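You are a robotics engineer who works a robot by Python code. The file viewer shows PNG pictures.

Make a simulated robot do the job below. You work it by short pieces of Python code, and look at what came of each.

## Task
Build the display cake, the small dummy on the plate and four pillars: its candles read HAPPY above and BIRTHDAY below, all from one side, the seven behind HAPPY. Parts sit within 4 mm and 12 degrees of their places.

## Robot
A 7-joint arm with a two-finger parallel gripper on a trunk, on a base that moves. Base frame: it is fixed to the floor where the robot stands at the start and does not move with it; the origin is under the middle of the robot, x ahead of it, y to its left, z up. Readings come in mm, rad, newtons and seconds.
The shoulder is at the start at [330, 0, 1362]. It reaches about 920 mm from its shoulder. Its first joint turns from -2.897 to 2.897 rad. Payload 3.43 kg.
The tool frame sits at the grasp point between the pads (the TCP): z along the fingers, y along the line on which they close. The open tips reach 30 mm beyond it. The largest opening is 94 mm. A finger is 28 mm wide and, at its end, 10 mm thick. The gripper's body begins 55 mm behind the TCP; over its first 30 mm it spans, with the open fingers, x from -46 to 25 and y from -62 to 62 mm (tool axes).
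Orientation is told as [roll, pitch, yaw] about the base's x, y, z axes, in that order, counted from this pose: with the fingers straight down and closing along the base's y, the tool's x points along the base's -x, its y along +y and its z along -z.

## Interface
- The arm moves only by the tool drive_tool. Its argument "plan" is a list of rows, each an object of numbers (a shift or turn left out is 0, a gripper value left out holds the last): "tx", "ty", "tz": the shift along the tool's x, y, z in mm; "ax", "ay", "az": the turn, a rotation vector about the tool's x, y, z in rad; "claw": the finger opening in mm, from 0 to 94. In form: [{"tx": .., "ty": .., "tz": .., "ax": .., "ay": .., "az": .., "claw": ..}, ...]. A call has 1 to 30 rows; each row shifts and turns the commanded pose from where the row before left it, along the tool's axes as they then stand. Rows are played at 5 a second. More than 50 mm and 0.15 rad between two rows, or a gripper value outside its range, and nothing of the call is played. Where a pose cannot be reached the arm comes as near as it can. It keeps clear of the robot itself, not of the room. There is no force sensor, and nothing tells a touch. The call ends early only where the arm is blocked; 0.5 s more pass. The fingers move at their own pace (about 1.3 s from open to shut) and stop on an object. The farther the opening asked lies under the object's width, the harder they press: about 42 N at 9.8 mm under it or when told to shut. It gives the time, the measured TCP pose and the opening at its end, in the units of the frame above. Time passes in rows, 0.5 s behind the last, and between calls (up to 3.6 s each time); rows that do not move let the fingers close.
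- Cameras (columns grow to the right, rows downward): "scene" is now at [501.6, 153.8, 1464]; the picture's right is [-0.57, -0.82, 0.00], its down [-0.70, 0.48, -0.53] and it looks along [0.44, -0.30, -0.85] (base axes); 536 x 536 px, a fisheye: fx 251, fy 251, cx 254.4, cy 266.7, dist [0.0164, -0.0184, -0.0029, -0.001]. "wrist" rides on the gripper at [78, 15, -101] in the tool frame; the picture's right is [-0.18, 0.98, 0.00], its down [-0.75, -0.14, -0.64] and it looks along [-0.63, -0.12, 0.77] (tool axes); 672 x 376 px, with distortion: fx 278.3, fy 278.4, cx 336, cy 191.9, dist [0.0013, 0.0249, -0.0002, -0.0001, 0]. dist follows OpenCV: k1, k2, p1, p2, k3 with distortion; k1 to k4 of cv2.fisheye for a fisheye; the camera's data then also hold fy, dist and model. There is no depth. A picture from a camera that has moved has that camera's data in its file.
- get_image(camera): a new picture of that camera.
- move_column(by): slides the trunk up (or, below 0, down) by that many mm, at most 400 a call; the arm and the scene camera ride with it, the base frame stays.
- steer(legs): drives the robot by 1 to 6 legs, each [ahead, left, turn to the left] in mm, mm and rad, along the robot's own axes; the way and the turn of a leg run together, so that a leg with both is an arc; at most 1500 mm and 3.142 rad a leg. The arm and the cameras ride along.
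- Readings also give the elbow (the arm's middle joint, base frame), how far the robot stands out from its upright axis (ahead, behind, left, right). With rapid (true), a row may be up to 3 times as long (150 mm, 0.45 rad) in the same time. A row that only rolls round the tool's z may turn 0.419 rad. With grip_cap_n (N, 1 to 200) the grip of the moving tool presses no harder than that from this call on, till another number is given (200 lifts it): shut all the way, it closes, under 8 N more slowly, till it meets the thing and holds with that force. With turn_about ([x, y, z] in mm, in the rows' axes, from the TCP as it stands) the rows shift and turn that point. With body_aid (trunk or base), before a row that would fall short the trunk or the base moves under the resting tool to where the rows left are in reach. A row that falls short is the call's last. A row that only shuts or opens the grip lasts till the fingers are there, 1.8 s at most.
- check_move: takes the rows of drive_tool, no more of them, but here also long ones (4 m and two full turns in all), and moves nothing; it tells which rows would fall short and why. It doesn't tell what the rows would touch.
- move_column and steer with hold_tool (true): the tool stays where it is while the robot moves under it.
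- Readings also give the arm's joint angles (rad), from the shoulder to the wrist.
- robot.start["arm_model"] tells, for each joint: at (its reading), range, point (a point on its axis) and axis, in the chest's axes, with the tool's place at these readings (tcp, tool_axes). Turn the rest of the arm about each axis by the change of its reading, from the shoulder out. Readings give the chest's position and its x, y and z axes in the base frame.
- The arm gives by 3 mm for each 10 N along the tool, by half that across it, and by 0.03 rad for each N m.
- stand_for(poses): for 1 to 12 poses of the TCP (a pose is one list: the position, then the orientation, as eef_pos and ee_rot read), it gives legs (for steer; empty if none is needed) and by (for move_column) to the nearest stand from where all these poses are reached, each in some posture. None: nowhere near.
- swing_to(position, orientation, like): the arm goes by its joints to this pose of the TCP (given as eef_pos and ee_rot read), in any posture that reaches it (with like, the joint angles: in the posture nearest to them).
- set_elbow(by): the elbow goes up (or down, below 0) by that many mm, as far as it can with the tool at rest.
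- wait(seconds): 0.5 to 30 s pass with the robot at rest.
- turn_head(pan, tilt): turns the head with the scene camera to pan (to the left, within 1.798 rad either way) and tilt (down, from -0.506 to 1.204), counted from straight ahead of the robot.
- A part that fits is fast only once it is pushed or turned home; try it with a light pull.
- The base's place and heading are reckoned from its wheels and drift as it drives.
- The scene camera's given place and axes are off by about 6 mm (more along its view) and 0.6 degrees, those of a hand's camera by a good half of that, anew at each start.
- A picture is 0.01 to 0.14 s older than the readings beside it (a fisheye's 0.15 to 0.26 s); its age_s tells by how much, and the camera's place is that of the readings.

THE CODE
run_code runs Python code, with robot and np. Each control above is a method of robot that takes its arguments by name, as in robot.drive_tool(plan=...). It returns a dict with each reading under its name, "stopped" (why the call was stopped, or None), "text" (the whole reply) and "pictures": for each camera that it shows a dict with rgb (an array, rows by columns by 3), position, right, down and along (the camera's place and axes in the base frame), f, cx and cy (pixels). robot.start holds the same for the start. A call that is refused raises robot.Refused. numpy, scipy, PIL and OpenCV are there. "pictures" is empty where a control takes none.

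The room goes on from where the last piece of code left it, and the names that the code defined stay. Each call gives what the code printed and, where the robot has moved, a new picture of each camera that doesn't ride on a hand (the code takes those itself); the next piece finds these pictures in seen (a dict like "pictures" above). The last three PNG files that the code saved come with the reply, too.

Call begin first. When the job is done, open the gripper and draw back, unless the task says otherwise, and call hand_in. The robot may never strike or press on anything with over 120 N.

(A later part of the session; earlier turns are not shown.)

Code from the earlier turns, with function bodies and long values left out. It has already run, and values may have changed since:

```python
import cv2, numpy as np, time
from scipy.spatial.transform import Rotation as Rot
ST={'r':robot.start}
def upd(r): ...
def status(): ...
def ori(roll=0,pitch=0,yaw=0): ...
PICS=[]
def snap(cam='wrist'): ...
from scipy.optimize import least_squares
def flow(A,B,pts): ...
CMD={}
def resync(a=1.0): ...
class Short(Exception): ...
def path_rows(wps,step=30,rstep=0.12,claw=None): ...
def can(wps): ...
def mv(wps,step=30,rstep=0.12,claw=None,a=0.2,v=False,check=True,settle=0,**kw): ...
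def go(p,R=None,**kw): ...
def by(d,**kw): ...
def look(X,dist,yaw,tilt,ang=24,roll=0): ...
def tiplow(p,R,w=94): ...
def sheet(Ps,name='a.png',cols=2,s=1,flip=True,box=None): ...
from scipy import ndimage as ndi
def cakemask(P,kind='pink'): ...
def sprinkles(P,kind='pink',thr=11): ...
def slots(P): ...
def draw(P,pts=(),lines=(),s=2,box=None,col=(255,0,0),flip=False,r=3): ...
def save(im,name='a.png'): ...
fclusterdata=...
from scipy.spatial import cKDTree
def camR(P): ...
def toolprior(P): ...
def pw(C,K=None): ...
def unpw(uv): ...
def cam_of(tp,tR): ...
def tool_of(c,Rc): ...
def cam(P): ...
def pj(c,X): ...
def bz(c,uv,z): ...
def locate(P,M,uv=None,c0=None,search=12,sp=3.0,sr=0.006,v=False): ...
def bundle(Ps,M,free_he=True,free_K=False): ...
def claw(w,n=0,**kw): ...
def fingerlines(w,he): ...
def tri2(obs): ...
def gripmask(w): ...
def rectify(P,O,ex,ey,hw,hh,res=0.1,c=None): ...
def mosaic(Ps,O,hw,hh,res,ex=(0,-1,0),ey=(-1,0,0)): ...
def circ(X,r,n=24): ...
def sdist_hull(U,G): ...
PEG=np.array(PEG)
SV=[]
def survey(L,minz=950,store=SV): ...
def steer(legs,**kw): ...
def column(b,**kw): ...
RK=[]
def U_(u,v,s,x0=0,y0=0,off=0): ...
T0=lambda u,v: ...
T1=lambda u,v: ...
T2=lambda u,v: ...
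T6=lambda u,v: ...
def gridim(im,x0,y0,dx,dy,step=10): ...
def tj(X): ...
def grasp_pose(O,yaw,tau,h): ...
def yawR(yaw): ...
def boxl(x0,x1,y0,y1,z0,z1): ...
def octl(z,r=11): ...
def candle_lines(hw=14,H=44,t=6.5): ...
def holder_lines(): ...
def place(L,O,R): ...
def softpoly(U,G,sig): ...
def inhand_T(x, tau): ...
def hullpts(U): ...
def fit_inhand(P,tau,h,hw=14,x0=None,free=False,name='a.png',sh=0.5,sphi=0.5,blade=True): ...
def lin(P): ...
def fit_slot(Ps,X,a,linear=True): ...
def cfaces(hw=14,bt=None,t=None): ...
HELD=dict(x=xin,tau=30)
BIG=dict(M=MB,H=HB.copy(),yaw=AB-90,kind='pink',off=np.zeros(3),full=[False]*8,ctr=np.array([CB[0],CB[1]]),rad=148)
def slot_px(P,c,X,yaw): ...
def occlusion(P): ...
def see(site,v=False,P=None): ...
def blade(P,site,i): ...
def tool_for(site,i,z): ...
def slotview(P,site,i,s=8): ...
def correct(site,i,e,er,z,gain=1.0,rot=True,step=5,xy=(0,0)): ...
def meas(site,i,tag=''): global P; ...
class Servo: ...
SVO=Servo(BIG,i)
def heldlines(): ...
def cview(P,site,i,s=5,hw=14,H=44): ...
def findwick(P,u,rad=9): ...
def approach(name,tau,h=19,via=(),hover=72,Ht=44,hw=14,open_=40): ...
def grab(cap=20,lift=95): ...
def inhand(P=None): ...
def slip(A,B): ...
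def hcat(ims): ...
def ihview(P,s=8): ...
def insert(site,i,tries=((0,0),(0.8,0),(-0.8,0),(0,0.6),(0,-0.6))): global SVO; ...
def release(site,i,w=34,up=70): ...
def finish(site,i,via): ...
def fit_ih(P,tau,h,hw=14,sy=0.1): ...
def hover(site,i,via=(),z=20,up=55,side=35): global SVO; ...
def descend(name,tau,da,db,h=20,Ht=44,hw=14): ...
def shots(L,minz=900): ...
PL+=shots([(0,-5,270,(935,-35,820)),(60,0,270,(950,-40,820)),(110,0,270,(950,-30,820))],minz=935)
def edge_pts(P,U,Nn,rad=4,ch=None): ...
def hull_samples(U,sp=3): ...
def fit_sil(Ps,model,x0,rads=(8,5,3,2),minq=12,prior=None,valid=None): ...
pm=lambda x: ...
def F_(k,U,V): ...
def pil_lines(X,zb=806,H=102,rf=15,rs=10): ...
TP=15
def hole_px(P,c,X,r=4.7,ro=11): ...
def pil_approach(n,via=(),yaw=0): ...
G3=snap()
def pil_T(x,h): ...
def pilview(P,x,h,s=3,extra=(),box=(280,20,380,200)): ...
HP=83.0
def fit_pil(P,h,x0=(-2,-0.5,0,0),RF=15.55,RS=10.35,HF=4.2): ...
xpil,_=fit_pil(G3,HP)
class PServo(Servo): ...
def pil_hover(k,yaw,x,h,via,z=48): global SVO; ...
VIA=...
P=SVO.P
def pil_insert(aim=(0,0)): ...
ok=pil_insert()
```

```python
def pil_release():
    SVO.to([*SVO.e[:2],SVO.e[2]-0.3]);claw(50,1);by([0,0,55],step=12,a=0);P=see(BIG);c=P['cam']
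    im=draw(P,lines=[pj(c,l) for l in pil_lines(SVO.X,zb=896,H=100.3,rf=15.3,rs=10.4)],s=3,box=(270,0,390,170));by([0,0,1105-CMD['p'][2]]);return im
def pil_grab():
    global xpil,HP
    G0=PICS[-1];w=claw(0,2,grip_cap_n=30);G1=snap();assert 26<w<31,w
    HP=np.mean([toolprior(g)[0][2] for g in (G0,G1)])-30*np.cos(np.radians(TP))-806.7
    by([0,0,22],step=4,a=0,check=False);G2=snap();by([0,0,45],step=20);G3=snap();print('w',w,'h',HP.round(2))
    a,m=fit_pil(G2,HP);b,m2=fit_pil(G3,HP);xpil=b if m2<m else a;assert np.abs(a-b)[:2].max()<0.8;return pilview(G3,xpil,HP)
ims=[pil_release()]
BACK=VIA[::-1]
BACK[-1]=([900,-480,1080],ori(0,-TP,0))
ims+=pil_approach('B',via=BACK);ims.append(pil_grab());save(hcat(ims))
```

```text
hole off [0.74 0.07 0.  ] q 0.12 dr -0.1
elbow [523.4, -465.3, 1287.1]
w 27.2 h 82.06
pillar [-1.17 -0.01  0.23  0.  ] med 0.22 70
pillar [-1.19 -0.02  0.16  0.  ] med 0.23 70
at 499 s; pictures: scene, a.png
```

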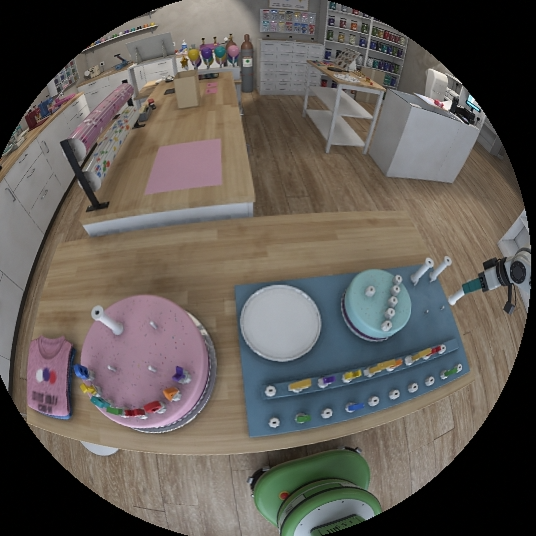

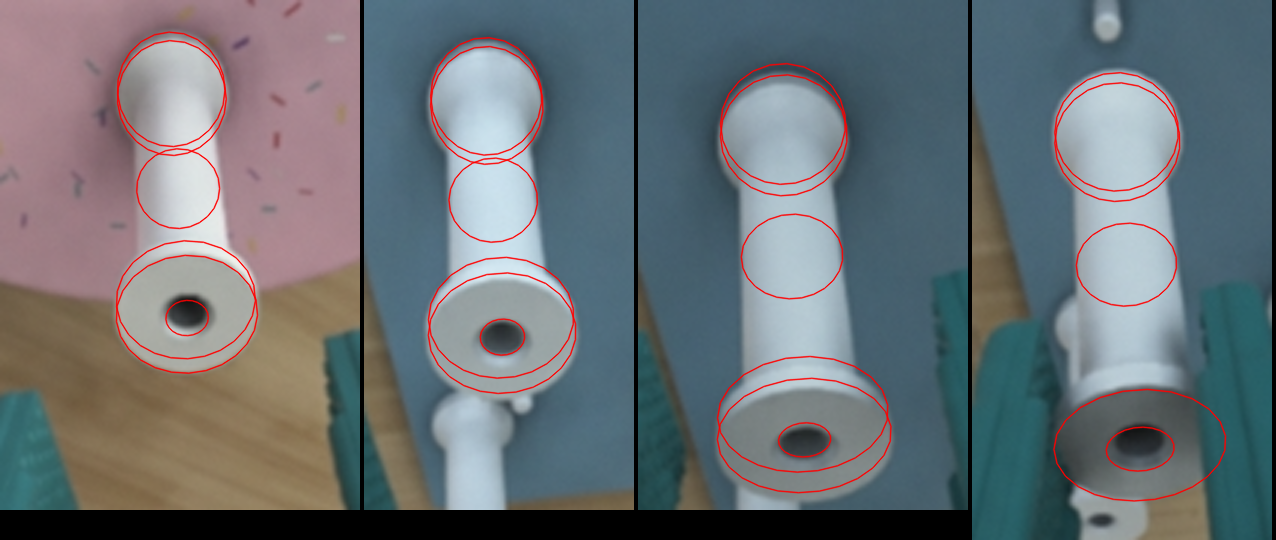

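```python
def pil_insert(aim=(0,0)):
    for z in (44,38,33):
        SVO.to([*aim,z],step=6);SVO.meas('z')
    for z in (26,20,12,5,-2.2):
        SVO.to([*aim,z],step=2);e=SVO.meas('down',False)
        if z>0:
            x,m=fit_pil(SVO.P,SVO.h,SVO.x);d=x[:2]-SVO.x[:2]
            if e[2]-z>1.8 or np.abs(d).max()>2.0: print('resists / moved',d);return False
    return abs(e[2])<1.6
def pil_place(k,yaw):
    pil_hover(k,yaw,xpil,HP,VIA,z=55);x2,_=fit_pil(SVO.P,HP,xpil);assert np.abs(x2-xpil)[:2].max()<0.8
    ok=pil_insert();print(ok);ims=[SVO.view()]
    if ok: ims.append(pil_release())
    return ims
save(hcat(pil_place(1,60)))
```

```text
hover cmd [ 1.74 -0.64 54.23] foot [ 1.74 -0.64 54.23] rot [ 0.16 -0.08 -0.04] n 52 0.12
elbow [947.1, -118.5, 1348.5]
pillar [-1.13 -0.03  0.37  0.  ] med 0.24 70
z cmd [-0.07  0.04 43.68] foot [-0.13  0.08 43.35] rot [ 0.11 -0.11 -0.08] n 52 0.17
z cmd [-0.13 -0.11 38.01] foot [-0.39 -0.32 38.03] rot [ 0.1  -0.05 -0.06] n 56 0.18
z cmd [-0.16 -0.1  32.93] foot [-0.65 -0.42 32.72] rot [ 0.04 -0.12 -0.06] n 59 0.19
down cmd [-0.  0. 26.] foot [ 0.13  0.75 25.38] rot [ 0.12 -0.12 -0.04] n 59 0.15
pillar [-1.22 -0.02  0.36  0.  ] med 0.25 70
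down cmd [-0.  0. 20.] foot [-0.33  0.71 19.  ] rot [ 0.07 -0.12 -0.06] n 64 0.17
pillar [-1.25 -0.05  0.34  0.  ] med 0.22 70
down cmd [-0.  0. 12.] foot [-0.6   0.53 10.71] rot [ 0.04 -0.12 -0.05] n 62 0.22
pillar [-1.33 -0.03  0.38  0.  ] med 0.22 70
down cmd [-0.  0.  5.] foot [0.16 0.49 3.31] rot [ 0.1  -0.1  -0.09] n 66 0.22
pillar [-3.52  0.38  0.65  0.  ] med 0.34 68
resists / moved [-2.35291021  0.38814956]
False
at 515 s; pictures: scene, a.png
```

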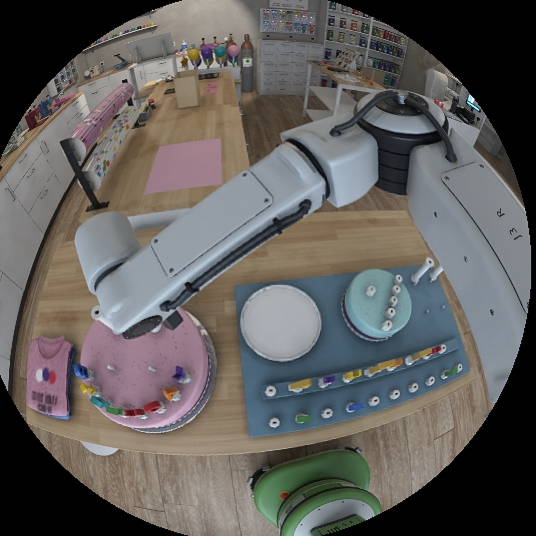

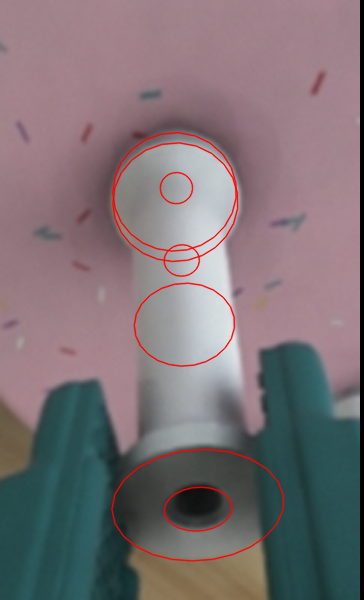

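```python
SVO.to([0,0,-1.5],step=2);e=SVO.meas('down',False);assert abs(e[2])<1.8
def pil_insert(aim=(0,0)):
    for z in (44,38,33):
        SVO.to([*aim,z],step=6);SVO.meas('z')
    for z in (26,20,12,4,-2.0):
        SVO.to([*aim,z],step=2);e=SVO.meas('down',False)
        if z>0 and e[2]-z>1.8: print('resists');return False
        if z>8:
            x,m=fit_pil(SVO.P,SVO.h,SVO.x);d=x[:2]-SVO.x[:2]
            if np.abs(d).max()>2.0: print('moved',d);return False
    return abs(e[2])<1.8
ims=[pil_release()]
ims+=pil_approach('C',via=BACK[:-1]);ims.append(pil_grab());save(hcat(ims))
```

```text
down cmd [-0.   0.  -1.5] foot [-0.46  0.88 -0.33] rot [ 0.2  -0.08 -0.06] n 69 0.2
hole off [ 0.63 -0.26  0.  ] q 0.1 dr -0.07
elbow [637.1, -465.3, 1279.0]
Traceback (most recent call last):
  File "code77", line 14, in <module>
    ims+=pil_approach('C',via=BACK[:-1]);ims.append(pil_grab());save(hcat(ims))
                                                    ~~~~~~~~^^
  File "code75", line 7, in pil_grab
    G0=PICS[-1];w=claw(0,2,grip_cap_n=30);G1=snap();assert 26<w<31,w
                                                           ^^^^^^^
AssertionError: 31.0
at 531 s; pictures: scene
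```

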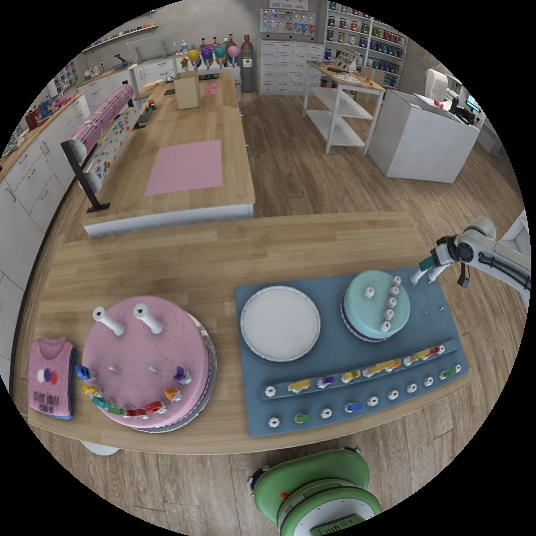

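```python
G0,G1=PICS[-2],PICS[-1]
r=upd(robot.wait(seconds=1.0));print(r['width']);G2=snap()
save(hcat(ims+[draw(g,s=3,box=(280,20,390,200)) for g in (G1,G2)]))
```

```text
31.0
at 532 s; pictures: scene, a.png
```

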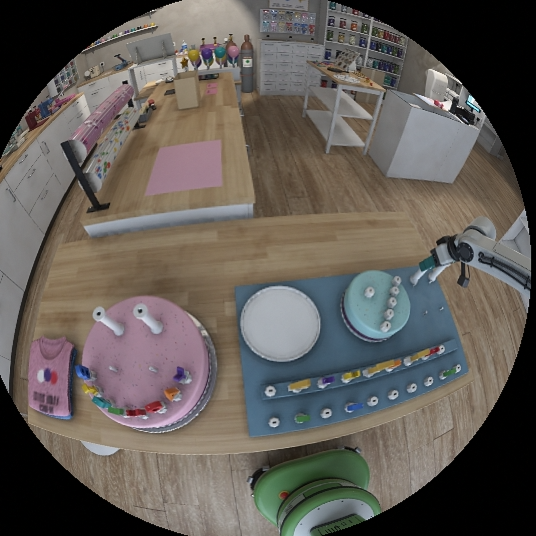

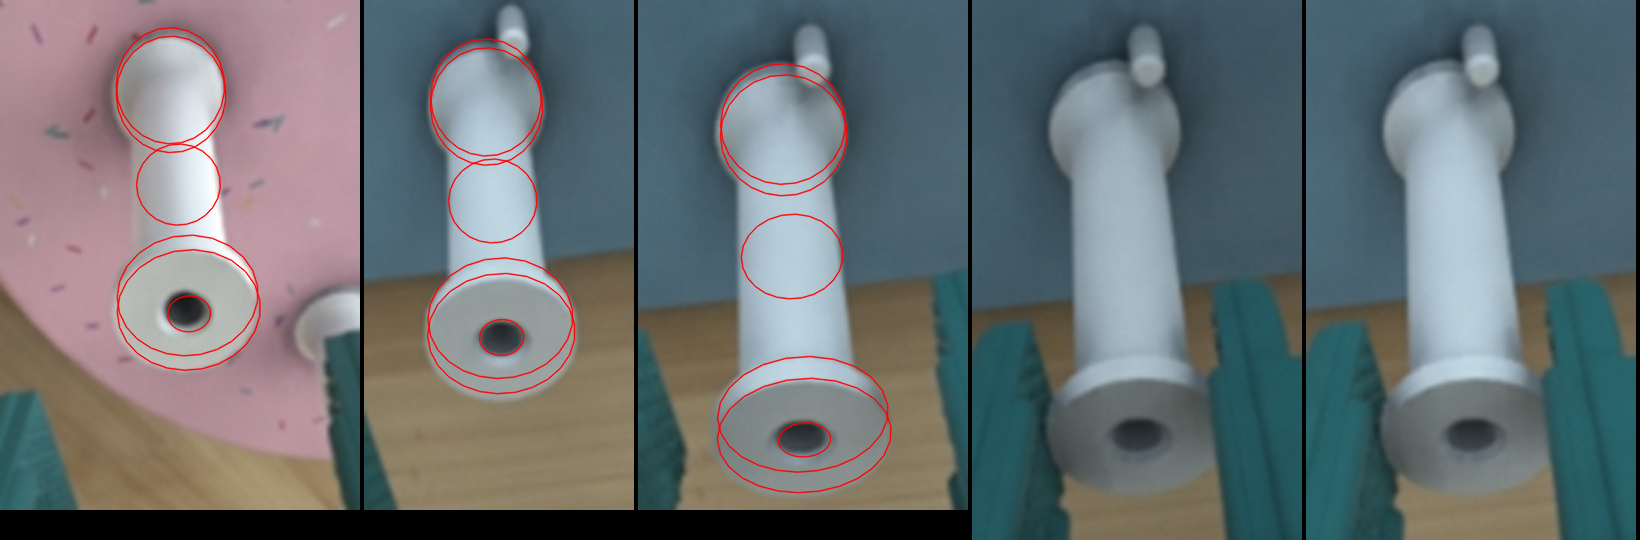

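```python
HP=np.mean([toolprior(g)[0][2] for g in (G0,G1)])-30*np.cos(np.radians(TP))-806.7
r=by([0,0,4],step=2,a=0,check=False,settle=3);print(r['width']);Ga=snap()
r=by([0,0,18],step=4,a=0,check=False);print(r['width']);G2=snap();r=by([0,0,45],step=20);G3=snap();print(r['width'],HP)
a,m=fit_pil(G2,HP);xpil,m2=fit_pil(G3,HP);save(hcat([pilview(g,xpil,HP) for g in (Ga,G2,G3)]))
```

```text
31.0
31.0
31.0 81.827580725693
pillar [1.21 0.04 0.32 0.  ] med 0.19 72
pillar [1.25 0.03 0.27 0.  ] med 0.19 72
at 536 s; pictures: scene, a.png
```

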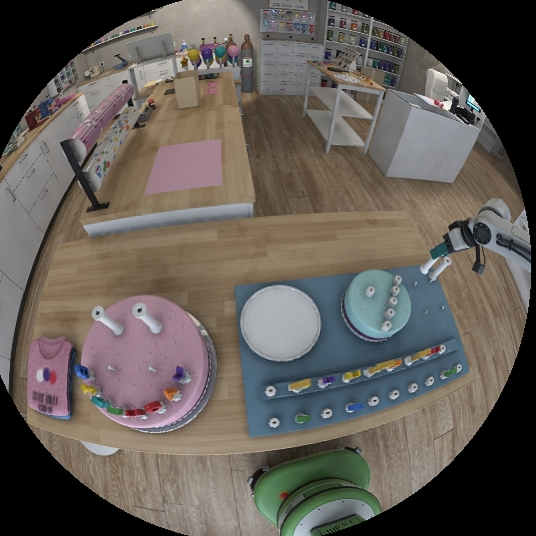

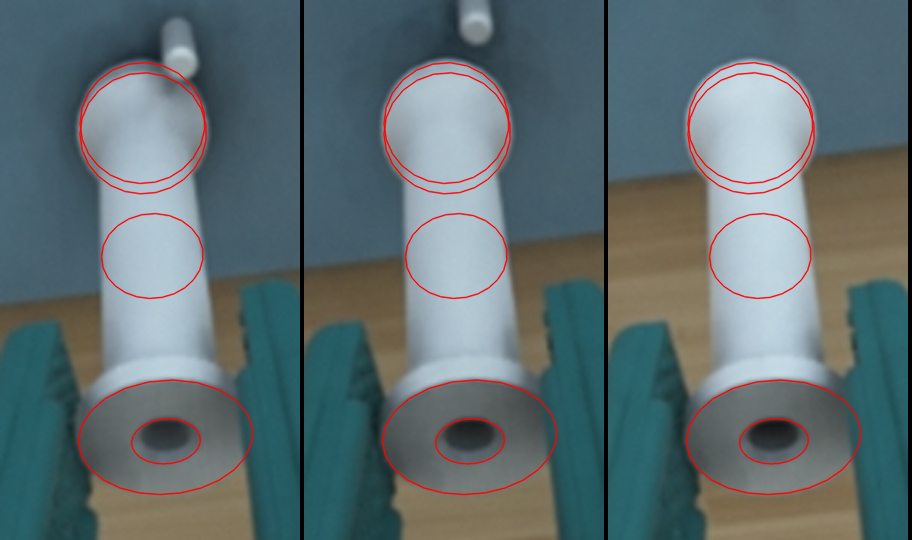

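```python
ZV=1140
VIA=[([1000,-440,1100],None),([1050,-280,1120],ori(0,-TP,10)),([1070,-80,ZV],ori(0,-TP,25)),([980,160,ZV],ori(0,-TP,40))]
def pil_hover(k,yaw,x,h,via,z=48):
    global SVO
    R=ori(0,-TP,yaw);O,Rc=pil_T(x,h);p=np.array([*PEG[k,:2],896+z])-R@O-BIG['off'];top=p.copy();top[2]=ZV
    mv(list(via)+[(top,R)],a=0.3);go(p,R,step=15,settle=1,a=0.3);SVO=PServo(k,yaw,x,h);SVO.meas('hover');print('elbow',ST['r']['elbow'])
save(hcat(pil_place(2,40)))
```

```text
hover cmd [-0.17 -0.65 54.99] foot [-0.17 -0.65 54.99] rot [ 0.25  0.01 -0.28] n 47 0.19
elbow [931.1, 26.6, 1355.6]
pillar [ 1.23 -0.11  0.23  0.  ] med 0.21 72
z cmd [ 0.17 -0.09 43.99] foot [ 0.33 -0.19 43.99] rot [ 0.25  0.03 -0.27] n 48 0.19
z cmd [ 0.04 -0.01 37.81] foot [ 0.13 -0.04 37.42] rot [ 0.25  0.03 -0.28] n 51 0.15
z cmd [ 0.14 -0.19 33.  ] foot [ 0.55 -0.76 33.01] rot [ 0.21 -0.03 -0.23] n 52 0.19
down cmd [-0.  0. 26.] foot [-0.09 -0.02 25.71] rot [ 0.41  0.17 -0.26] n 53 0.19
pillar [ 1.02 -0.07  0.21  0.  ] med 0.22 72
down cmd [-0.  0. 20.] foot [-0.18 -0.25 19.97] rot [ 0.35  0.12 -0.28] n 53 0.2
pillar [0.76 0.01 0.26 0.  ] med 0.23 72
down cmd [-0.  0. 12.] foot [-0.23 -0.19 11.88] rot [ 0.32  0.02 -0.26] n 55 0.18
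pillar [0.71 0.   0.23 0.  ] med 0.24 72
down cmd [-0.  0.  4.] foot [-0.29 -0.07  4.22] rot [ 0.53  0.17 -0.31] n 52 0.2
down cmd [-0.  0. -2.] foot [-0.35 -0.08 -0.14] rot [ 0.53  0.14 -0.3 ] n 57 0.2
True
at 557 s; pictures: scene, a.png
```

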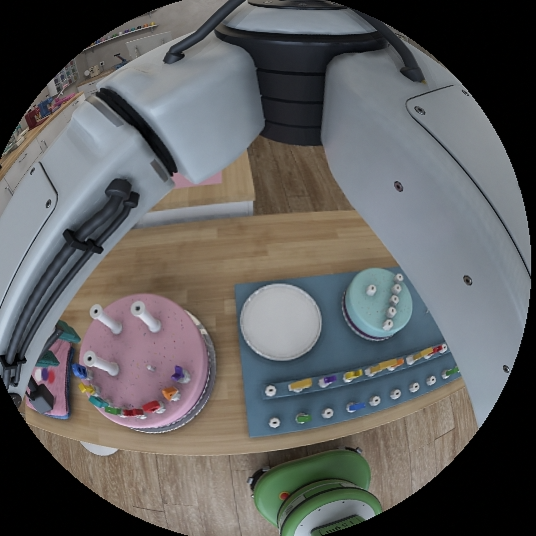

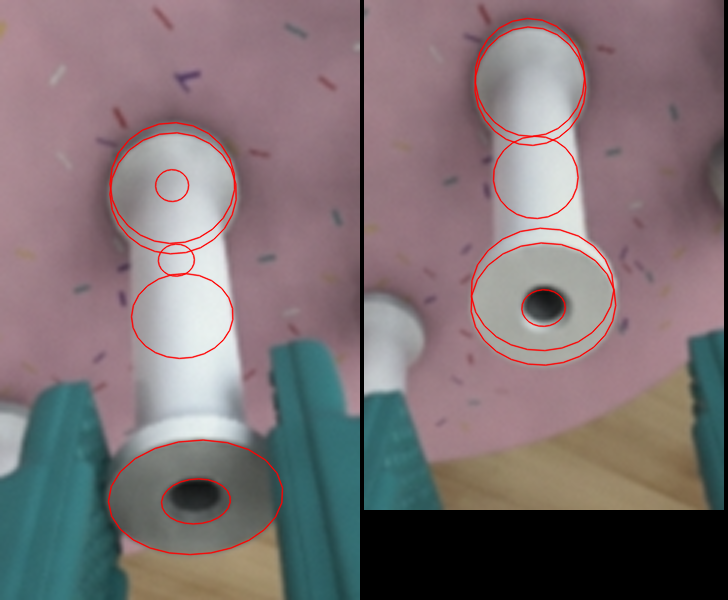

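```python
def pil_grab():
    global xpil,HP
    G0=PICS[-1];w=claw(0,2,grip_cap_n=30);G1=snap();assert 26<w<32,w
    HP=np.mean([toolprior(g)[0][2] for g in (G0,G1)])-30*np.cos(np.radians(TP))-806.7
    by([0,0,22],step=4,a=0,check=False);G2=snap();by([0,0,45],step=20);G3=snap();print('w',w,'h',HP.round(2))
    a,m=fit_pil(G2,HP);b,m2=fit_pil(G3,HP);xpil=b if m2<m else a;assert np.abs(a-b)[:2].max()<0.8;return pilview(G3,xpil,HP)
ims=pil_approach('D',via=[([980,160,1105],ori(0,-TP,40)),([1070,-80,1100],ori(0,-TP,25)),([1040,-330,1060],ori(0,-TP,10))]);ims.append(pil_grab())
ims+=pil_place(3,50);save(hcat(ims))
```

```text
hole off [ 1.27 -0.07  0.  ] q 0.13 dr -0.11
elbow [653.3, -461.1, 1279.5]
w 29.4 h 80.28
pillar [-0.32 -1.82 -0.65  0.  ] med 0.12 71
pillar [-0.3  -1.83 -0.7   0.  ] med 0.13 71
hover cmd [ 1.26 -0.94 52.68] foot [ 1.26 -0.94 52.68] rot [-0.41  0.15 -0.16] n 49 0.15
elbow [947.7, -79.2, 1351.1]
pillar [-0.37 -1.86 -0.66  0.  ] med 0.12 71
z cmd [-0.26  0.03 44.2 ] foot [-0.52  0.07 44.39] rot [-0.3   0.13 -0.2 ] n 46 0.13
z cmd [-0.36  0.03 38.1 ] foot [-1.07  0.09 38.29] rot [-0.38  0.1  -0.22] n 49 0.13
z cmd [-0.33  0.11 33.17] foot [-1.3   0.44 33.68] rot [-0.37  0.12 -0.2 ] n 52 0.17
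down cmd [ 0. -0. 26.] foot [-0.85  0.57 26.81] rot [-0.37  0.09 -0.19] n 50 0.16
pillar [-0.42 -1.89 -0.69  0.  ] med 0.13 71
down cmd [ 0. -0. 20.] foot [-0.91  0.84 20.56] rot [-0.38  0.09 -0.21] n 52 0.19
pillar [-0.4  -1.89 -0.66  0.  ] med 0.18 71
down cmd [ 0. -0. 12.] foot [-1.26  0.55 13.25] rot [-0.37 -0.02 -0.21] n 53 0.16
pillar [-0.37 -1.87 -0.66  0.  ] med 0.13 71
down cmd [ 0. -0.  4.] foot [-0.83  0.21  5.2 ] rot [-0.36  0.11 -0.2 ] n 53 0.13
down cmd [ 0. -0. -2.] foot [-1.25  0.43 -0.51] rot [-0.32  0.07 -0.21] n 53 0.13
True
at 593 s; pictures: scene, a.png
```

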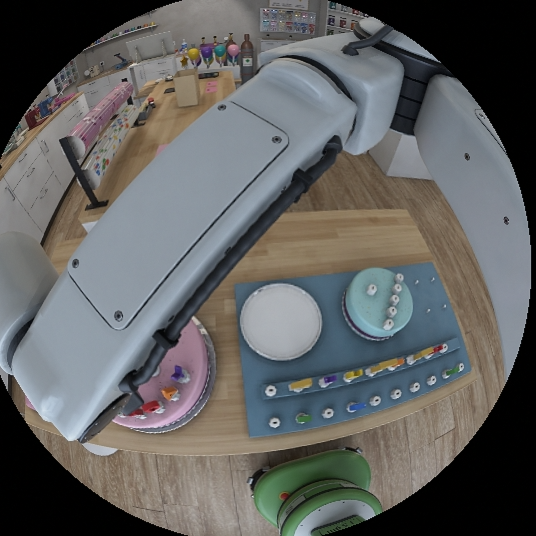

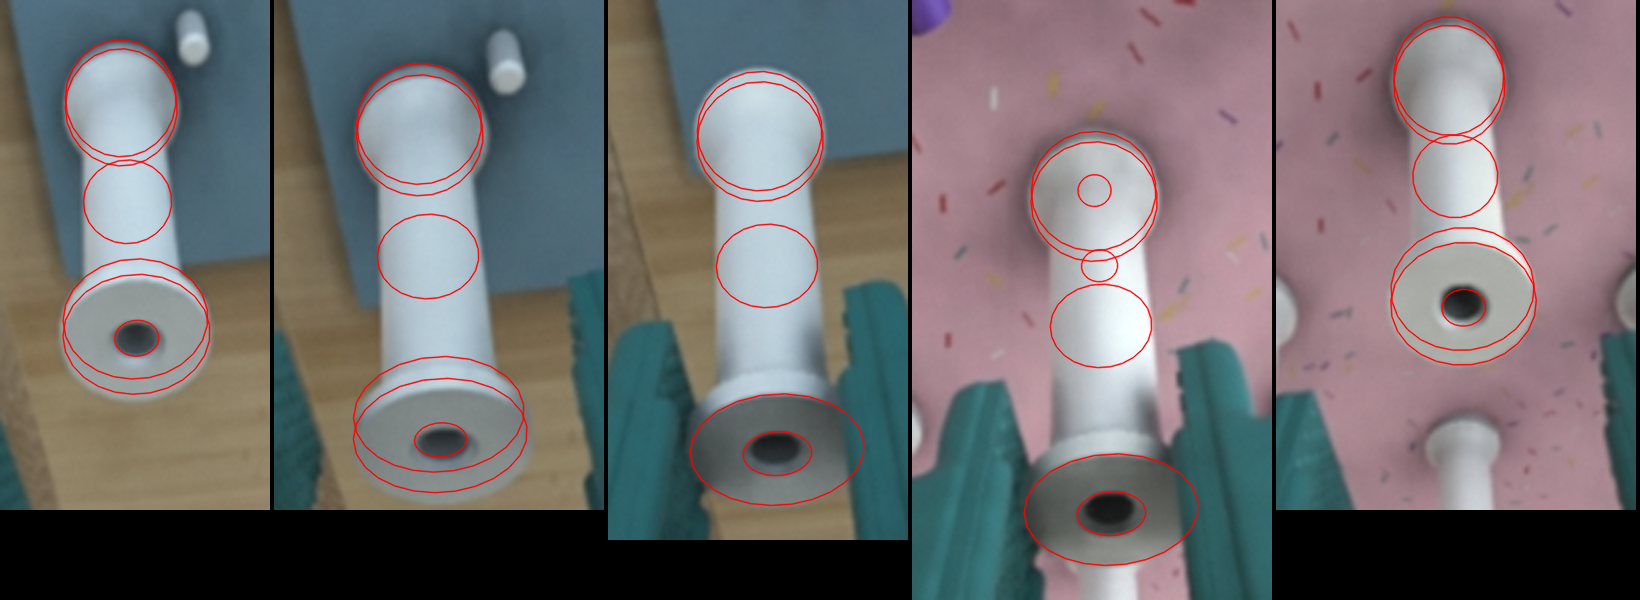

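```python
claw(94)
PT_=shots([(50,0,235,(928,322,990)),(95,-5,230,(928,322,990)),(10,0,235,(928,322,990))],minz=1040)
for P in PT_: see(BIG,True,P)
def fit_top(Ps,X0,r=15.4):
    x=np.array([*X0,r],float)
    for rad in (3,2):
        D=[]
        for P in Ps:
            c=P['cam'];C=circ(x[:3],x[3],60)[:-1];far=((C-x[:3])[:,:2]@(x[:2]-c[0][:2]))/x[3]/max(1e-6,np.linalg.norm(x[:2]-c[0][:2]))>-0.05
            U=pj(c,C)[far];Nn=U-pj(c,x[:3]);Nn/=np.linalg.norm(Nn,axis=1,keepdims=True);ok=(U[:,1]>5)&(U[:,1]<370)&(U[:,0]>5)&(U[:,0]<666);U,Nn=U[ok],Nn[ok]
            ok=~ndi.binary_dilation(gripmask(P['w']),iterations=3)[U[:,1].astype(int),U[:,0].astype(int)]
            if ok.sum()>5: E,q=edge_pts(lin(P),U[ok],Nn[ok],rad);D.append((c,E[q>10]))
        s=least_squares(lambda x:np.r_[np.concatenate([sdist_hull(pj(c,circ(x[:3],x[3],60)),E) for c,E in D]),(x[3]-r)/0.1,(x[2]-X0[2])/0.5],x,loss='cauchy',f_scale=0.4);x=s.x
    return x,len(D),np.median(np.abs(s.fun))
TOPS=[]
for k in range(4):
    x,n,m=fit_top(PT_,[*PEG[k,:2],996.2]);TOPS.append(x[:3]);print(k,(x[:2]-PEG[k,:2]).round(2),x[2:].round(2),n,m.round(2))
TOPS=np.array(TOPS)
save(np.vstack([draw(P,lines=[pj(P['cam'],circ(t,r)) for t in TOPS for r in (15.4,6)],s=2.5,box=(120,0,560,215)) for P in PT_[:2]]))
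```

```text
50 0 [ 913.  313. 1104.] 1074 elbow [937.0, -22.7, 1379.6]
95 -5 [ 924.  317. 1101.] 1070 elbow [937.0, -1.3, 1371.7]
10 0 [ 911.  324. 1104.] 1074 elbow [933.6, -13.1, 1390.8]
see n 66 rms 0.12 slots [] d [-0.8  0.3  0. ]
see n 55 rms 0.2 slots [] d [-1.1 -0.9 -0.4]
see n 57 rms 0.23 slots [] d [-1.3 -0.1 -0.7]
0 [-0.25 -0.25] [995.94  15.4 ] 3 0.18
1 [ 0.89 -0.41] [996.05  15.39] 3 0.18
2 [0.15 0.2 ] [995.93  15.39] 3 0.14
3 [ 0.35 -0.29] [995.99  15.42] 3 0.18
at 601 s; pictures: scene, a.png
```

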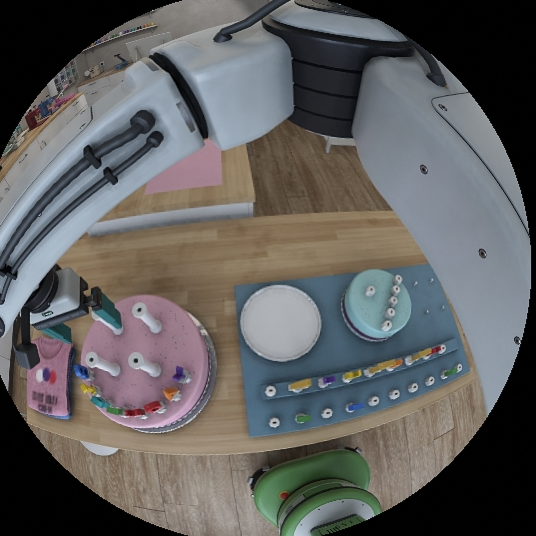

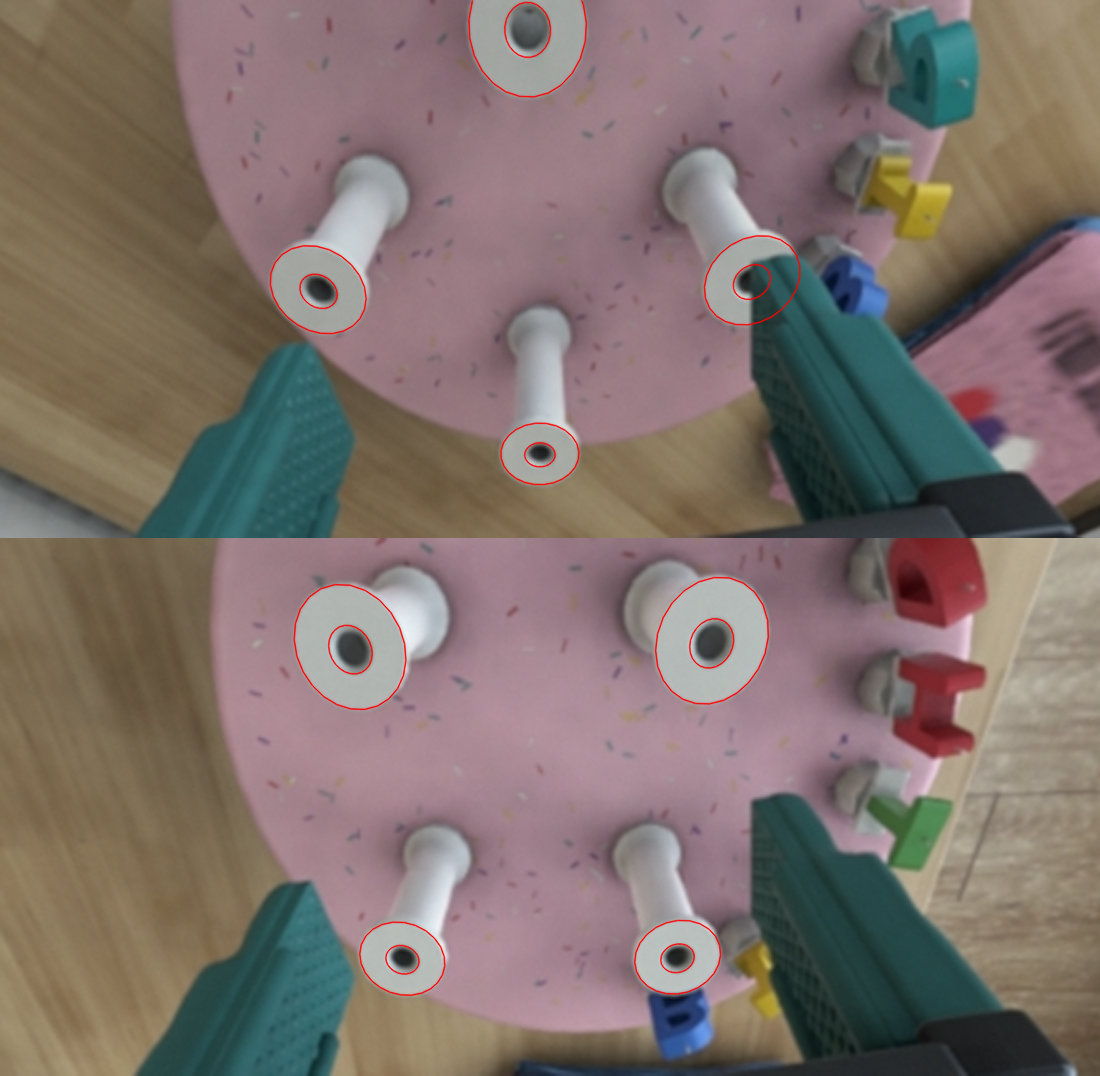

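```python
mv([([980,160,1105],ori(0,0,30)),([1030,-80,1080],ori(0,0,30)),([980,-250,1030],ori(0,0,30))])
DV=shots([(30,0,235,(930,-295,880)),(-20,10,230,(935,-295,880)),(0,-15,230,(925,-295,880)),(70,10,230,(935,-290,880)),(110,0,230,(935,-290,880)),(155,5,230,(935,-290,880)),(155,20,230,(935,-290,880)),(90,25,240,(935,-290,880))],minz=940)
sheet(DV,cols=4,s=1.3,box=(150,0,510,215));status()
```

```text
30 0 [ 913. -299.  994.] 964 elbow [662.9, -455.5, 1379.0]
-20 10 [ 905. -279.  986.] 954 elbow [619.6, -465.4, 1307.3]
0 -15 [ 939. -290.  990.] 957 elbow [725.4, -436.4, 1346.5]
70 10 [ 919. -320.  986.] 954 elbow [620.7, -466.7, 1336.3]
110 0 [ 935. -305.  990.] 960 elbow [673.6, -455.5, 1364.3]
155 5 [ 955. -305.  988.] 957 elbow [708.3, -443.1, 1370.1]
155 20 [ 979. -316.  978.] 945 elbow [752.4, -426.8, 1347.7]
90 25 [ 929. -357.  980.] 947 elbow [640.8, -464.3, 1351.7]
t 621.5 pos [928.9, -356.4, 979.9] rot [-0.004, -0.436, 1.572] w 93.8 q [1.494, 1.709, -2.059, 1.916, 2.037, -0.944, -1.443] elbow [640.8, -464.3, 1351.7] chest [577.3, -97.4, 1318.7] base [243.3, -94.7, 0.003]
at 621 s; pictures: scene, a.png
```

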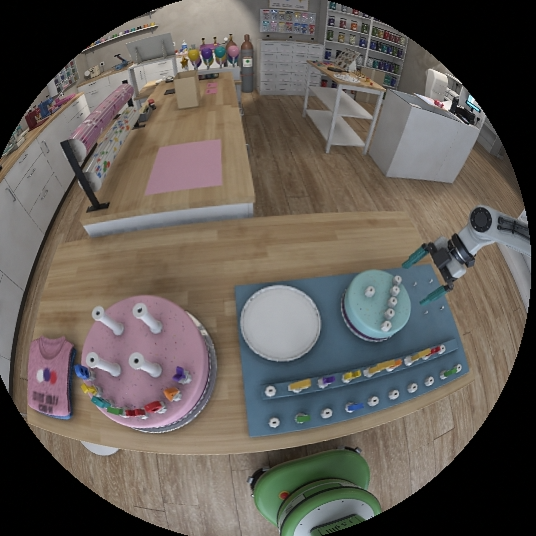

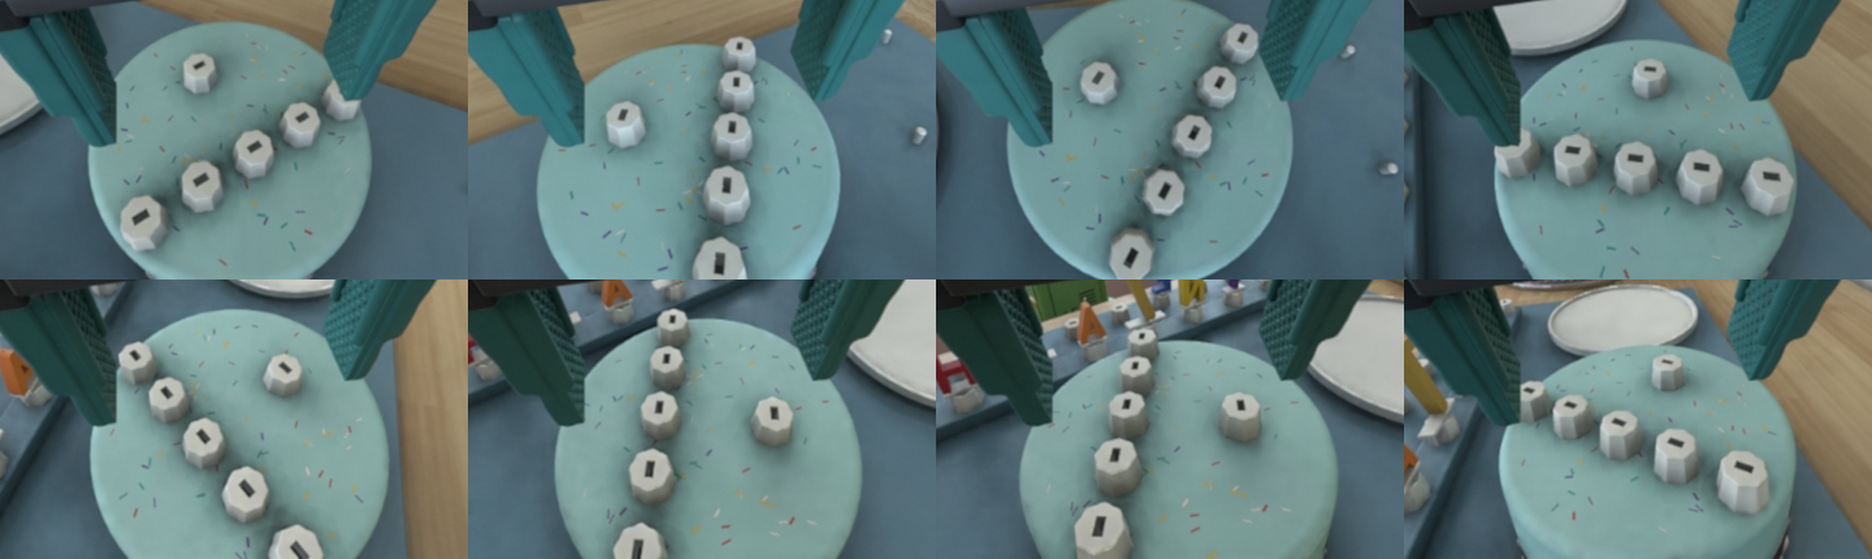

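```python
for P in DV:
    P.pop('cam',None);P['slots']=slots(P);S=sprinkles(P,'teal',thr=9);X=bz(cam(P),S[:,:2],876);P['spr']=S[np.linalg.norm(X[:,:2]-[935,-290],axis=1)<85]
print([len(P['spr']) for P in DV])
for z in (888,892,896,900):
    X=np.vstack([bz(cam(P),P['slots'][:,:2],z) for P in DV]);X=X[np.linalg.norm(X[:,:2]-[935,-290],axis=1)<95];c=fclusterdata(X[:,:2],12,'distance',method='average')
    print(z,[(X[c==i].mean(0)[:2].round(1).tolist(),int((c==i).sum()),round(float(X[c==i].std(0).sum()),1)) for i in set(c) if (c==i).sum()>3])
save(np.hstack([draw(P,P['spr'],r=7,s=3,box=(200,0,460,215)) for P in (DV[0],DV[5])]))
```

```text
[42, 37, 38, 32, 35, 35, 35, 29]
888 [([893.1, -284.8], 8, 6.3), ([864.3, -261.2], 7, 6.9), ([966.7, -254.7], 8, 6.2), ([921.8, -308.7], 8, 6.0), ([978.6, -356.1], 7, 5.9), ([950.3, -332.5], 8, 5.8)]
892 [([893.8, -286.3], 8, 2.7), ([865.8, -263.1], 7, 3.0), ([965.9, -256.8], 8, 2.6), ([921.8, -309.7], 8, 2.5), ([977.7, -356.2], 7, 2.3), ([949.8, -333.1], 8, 2.3)]
896 [([867.2, -265.0], 7, 1.4), ([894.5, -287.9], 8, 1.4), ([965.0, -259.0], 8, 1.5), ([976.8, -356.4], 7, 1.5), ([921.9, -310.7], 8, 1.6), ([949.3, -333.6], 8, 1.6)]
900 [([895.2, -289.4], 8, 4.9), ([868.7, -266.9], 7, 5.0), ([964.1, -261.2], 8, 5.0), ([975.9, -356.5], 7, 5.0), ([922.0, -311.8], 8, 5.0), ([948.8, -334.1], 8, 5.0)]
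at 621 s; pictures: a.png
```

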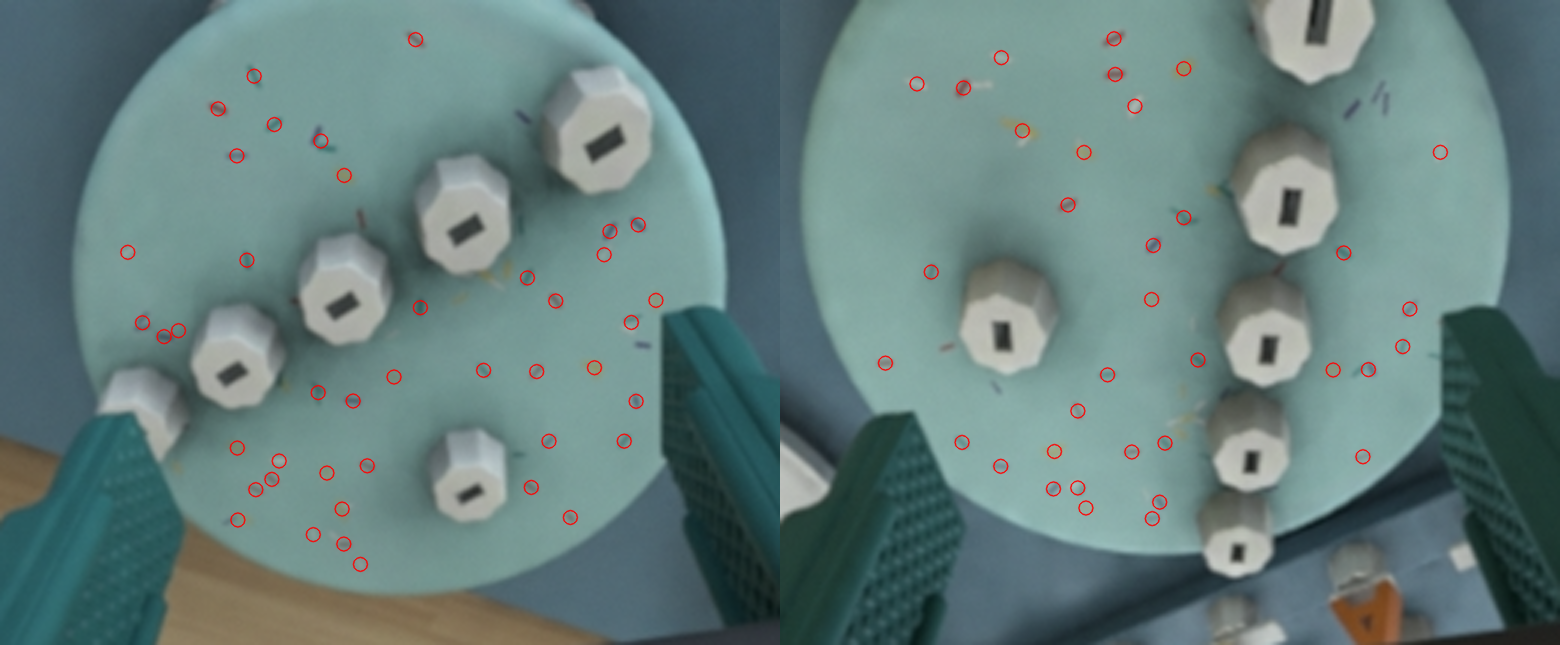

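```python
M=bz(cam(DV[0]),DV[0]['spr'][:,:2],878.)
for P in DV:
    c,ok,j,rms=locate(P,M,sp=1.0,sr=0.002);P['cam']=c
    X=bz(c,P['spr'][:,:2],878.);dd,_=cKDTree(M).query(X);M=np.vstack([M,X[dd>2.5]])
for it in range(2):
    c,R,hp,hR,M,K=bundle(DV,M,free_he=False)
    for P,a,b in zip(DV,c,R): P['cam']=(a,b)
MS=M;HS=[]
for h in [(867,-264.5),(894.5,-287.5),(922,-310.5),(949.4,-333.5),(977,-356.4),(965.2,-258.5)]:
    obs=[]
    for P in DV:
        u=pj(P['cam'],[*h,895]);d=np.linalg.norm(P['slots'][:,:2]-u,axis=1)
        if d.min()<5: obs.append((P['cam'],P['slots'][d.argmin(),:2]))
    X,e=tri2(obs);HS.append(X);print(X.round(2),len(obs),round(e,2))
HS=np.array(HS);d=HS[4]-HS[0];print(np.linalg.norm(np.diff(HS[:5],axis=0),axis=1),np.degrees(np.arctan2(d[1],d[0])))
d=HS[5]-HS[2];print(np.linalg.norm(d),np.degrees(np.arctan2(d[1],d[0])))
dm=lambda x:np.vstack([circ([x[0],x[1],830],x[2],120),circ([x[0],x[1],x[3]-5],x[2],120),circ([x[0],x[1],x[3]-1.5],x[2]-1.5,120),circ([x[0],x[1],x[3]],x[2]-5,120)])
def farside(P,U,Nn): 
    X=bz(P['cam'],U,875);return np.linalg.norm(X[:,:2]-[935,-295],axis=1)<95
xd=fit_sil(DV,dm,[933,-297,88,878],rads=(8,5,3,2),prior=lambda x:np.array([(x[3]-878)*5]),valid=farside)
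print(xd[:2]-HS[2,:2],np.linalg.norm(xd[:2]-HS[2,:2]))
P=SV[1];Q=PL[0]
save(np.hstack([draw(P,lines=[pj(cam(P),circ([xd[0],xd[1],z],r,90)) for z,r in ((873,xd[2]),(806,xd[2]+4))],s=4,box=(190,0,420,200),flip=True),draw(PICS[2],s=4,box=(230,100,420,240),flip=True)[:800] if False else draw(DV[7],lines=[pj(cam(DV[7]),circ([xd[0],xd[1],z],r,90)) for z,r in ((873,xd[2]),)],s=4,box=(190,0,450,200),flip=True)]))
```

```text
rms px 0.13285672043564103 g [-0.   -0.   -0.   -0.   -0.    0.   -0.12  0.   -0.   -0.   -0.   -0.  ] sd [0.   0.   0.   0.   0.   0.   0.52 0.   0.   0.   0.   0.  ] z 877.8831183969639 m 42
pose resid [0.4  0.39 0.52] [0.0004 0.0004 0.0003]
rms px 0.1328566355907565 g [-0. -0. -0. -0. -0.  0. -0.  0. -0. -0. -0. -0.] sd [0.   0.   0.   0.   0.   0.   0.52 0.   0.   0.   0.   0.  ] z 877.8831145209242 m 42
pose resid [0.4  0.39 0.52] [0.0004 0.0004 0.0003]
[ 866.86 -264.38  894.49] 7 0.1
[ 894.43 -287.39  894.51] 8 0.08
[ 922.08 -310.43  894.45] 8 0.07
[ 949.7  -333.48  894.46] 8 0.07
[ 977.15 -356.4   894.49] 7 0.25
[ 965.51 -258.32  894.56] 8 0.08
[35.91394155 35.99505455 35.96969729 35.76136384] -39.838240233182475
67.83340988726651 50.19118372417816
fit [ 939.72 -289.02   93.06  877.09] med 0.23 n 469
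[17.63660933 21.41184542] 27.740171466363154
at 621 s; pictures: a.png
```

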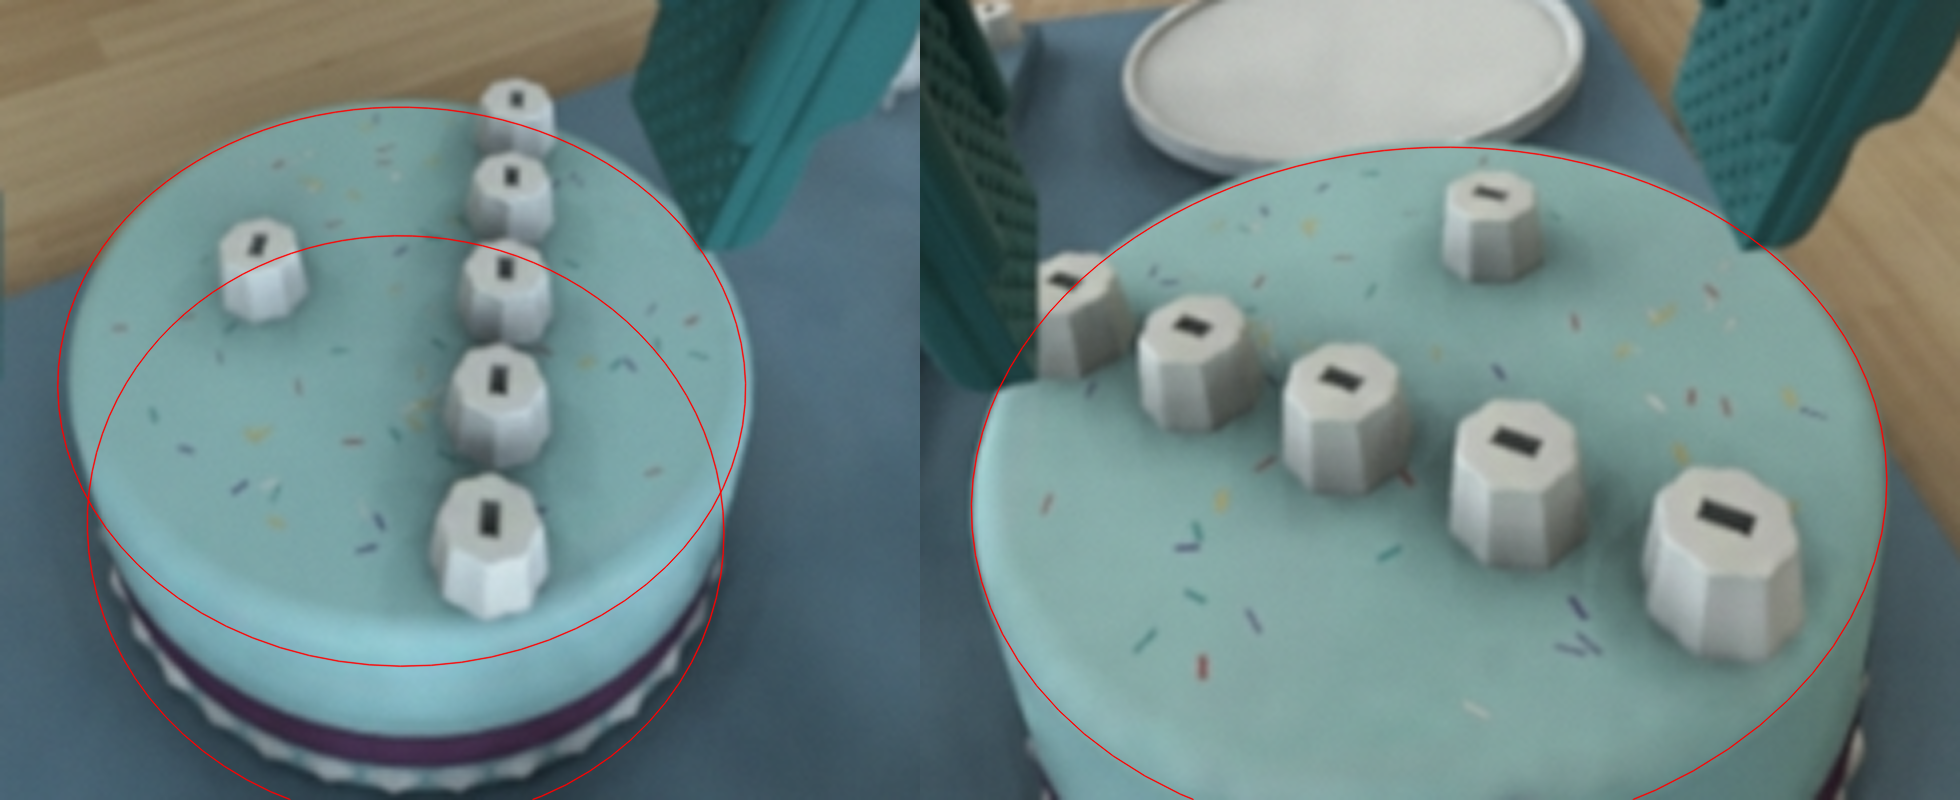

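```python
def side_rect(P,ctr,r,zc,hh,angs,res=0.25,c=None):
    c=c or cam(P);a=np.radians(np.arange(angs[0],angs[1],np.degrees(res/r)));z=np.arange(zc+hh,zc-hh,-res)
    G=np.stack([ctr[0]+r*np.cos(a)[None]+0*z[:,None],ctr[1]+r*np.sin(a)[None]+0*z[:,None],z[:,None]+0*a[None]],-1);U=pj(c,G).astype(np.float32)
    return gridim(cv2.remap(P['rgb'],U[...,0],U[...,1],cv2.INTER_CUBIC),0,zc+hh,res,-res)
ctr=xd[:2]+[2,-2]
ims=[]
for P in (RK[7],RK[6],RK[5],RK[1],SV[1]):
    c=cam(P);a=np.degrees(np.arctan2(c[0][1]-ctr[1],c[0][0]-ctr[0]));print(c[0].round(),a)
    ims.append(side_rect(P,ctr,93,840,45,(a-70,a+70)))
save(np.vstack([hcat(ims[:2]),hcat(ims[2:4])]));save(draw(RK[7],s=8,box=(330,115,480,215),flip=True),'b.png')
```

```text
[ 482. -445. 1045.] -161.4407977569999
[ 496. -323. 1043.] -175.90903087308905
[ 584.  -28. 1076.] 143.65888150966862
[ 674. -447. 1121.] -149.85086937486884
[ 761. -181. 1119.] 148.5237159183297
at 621 s; pictures: a.png, b.png
```

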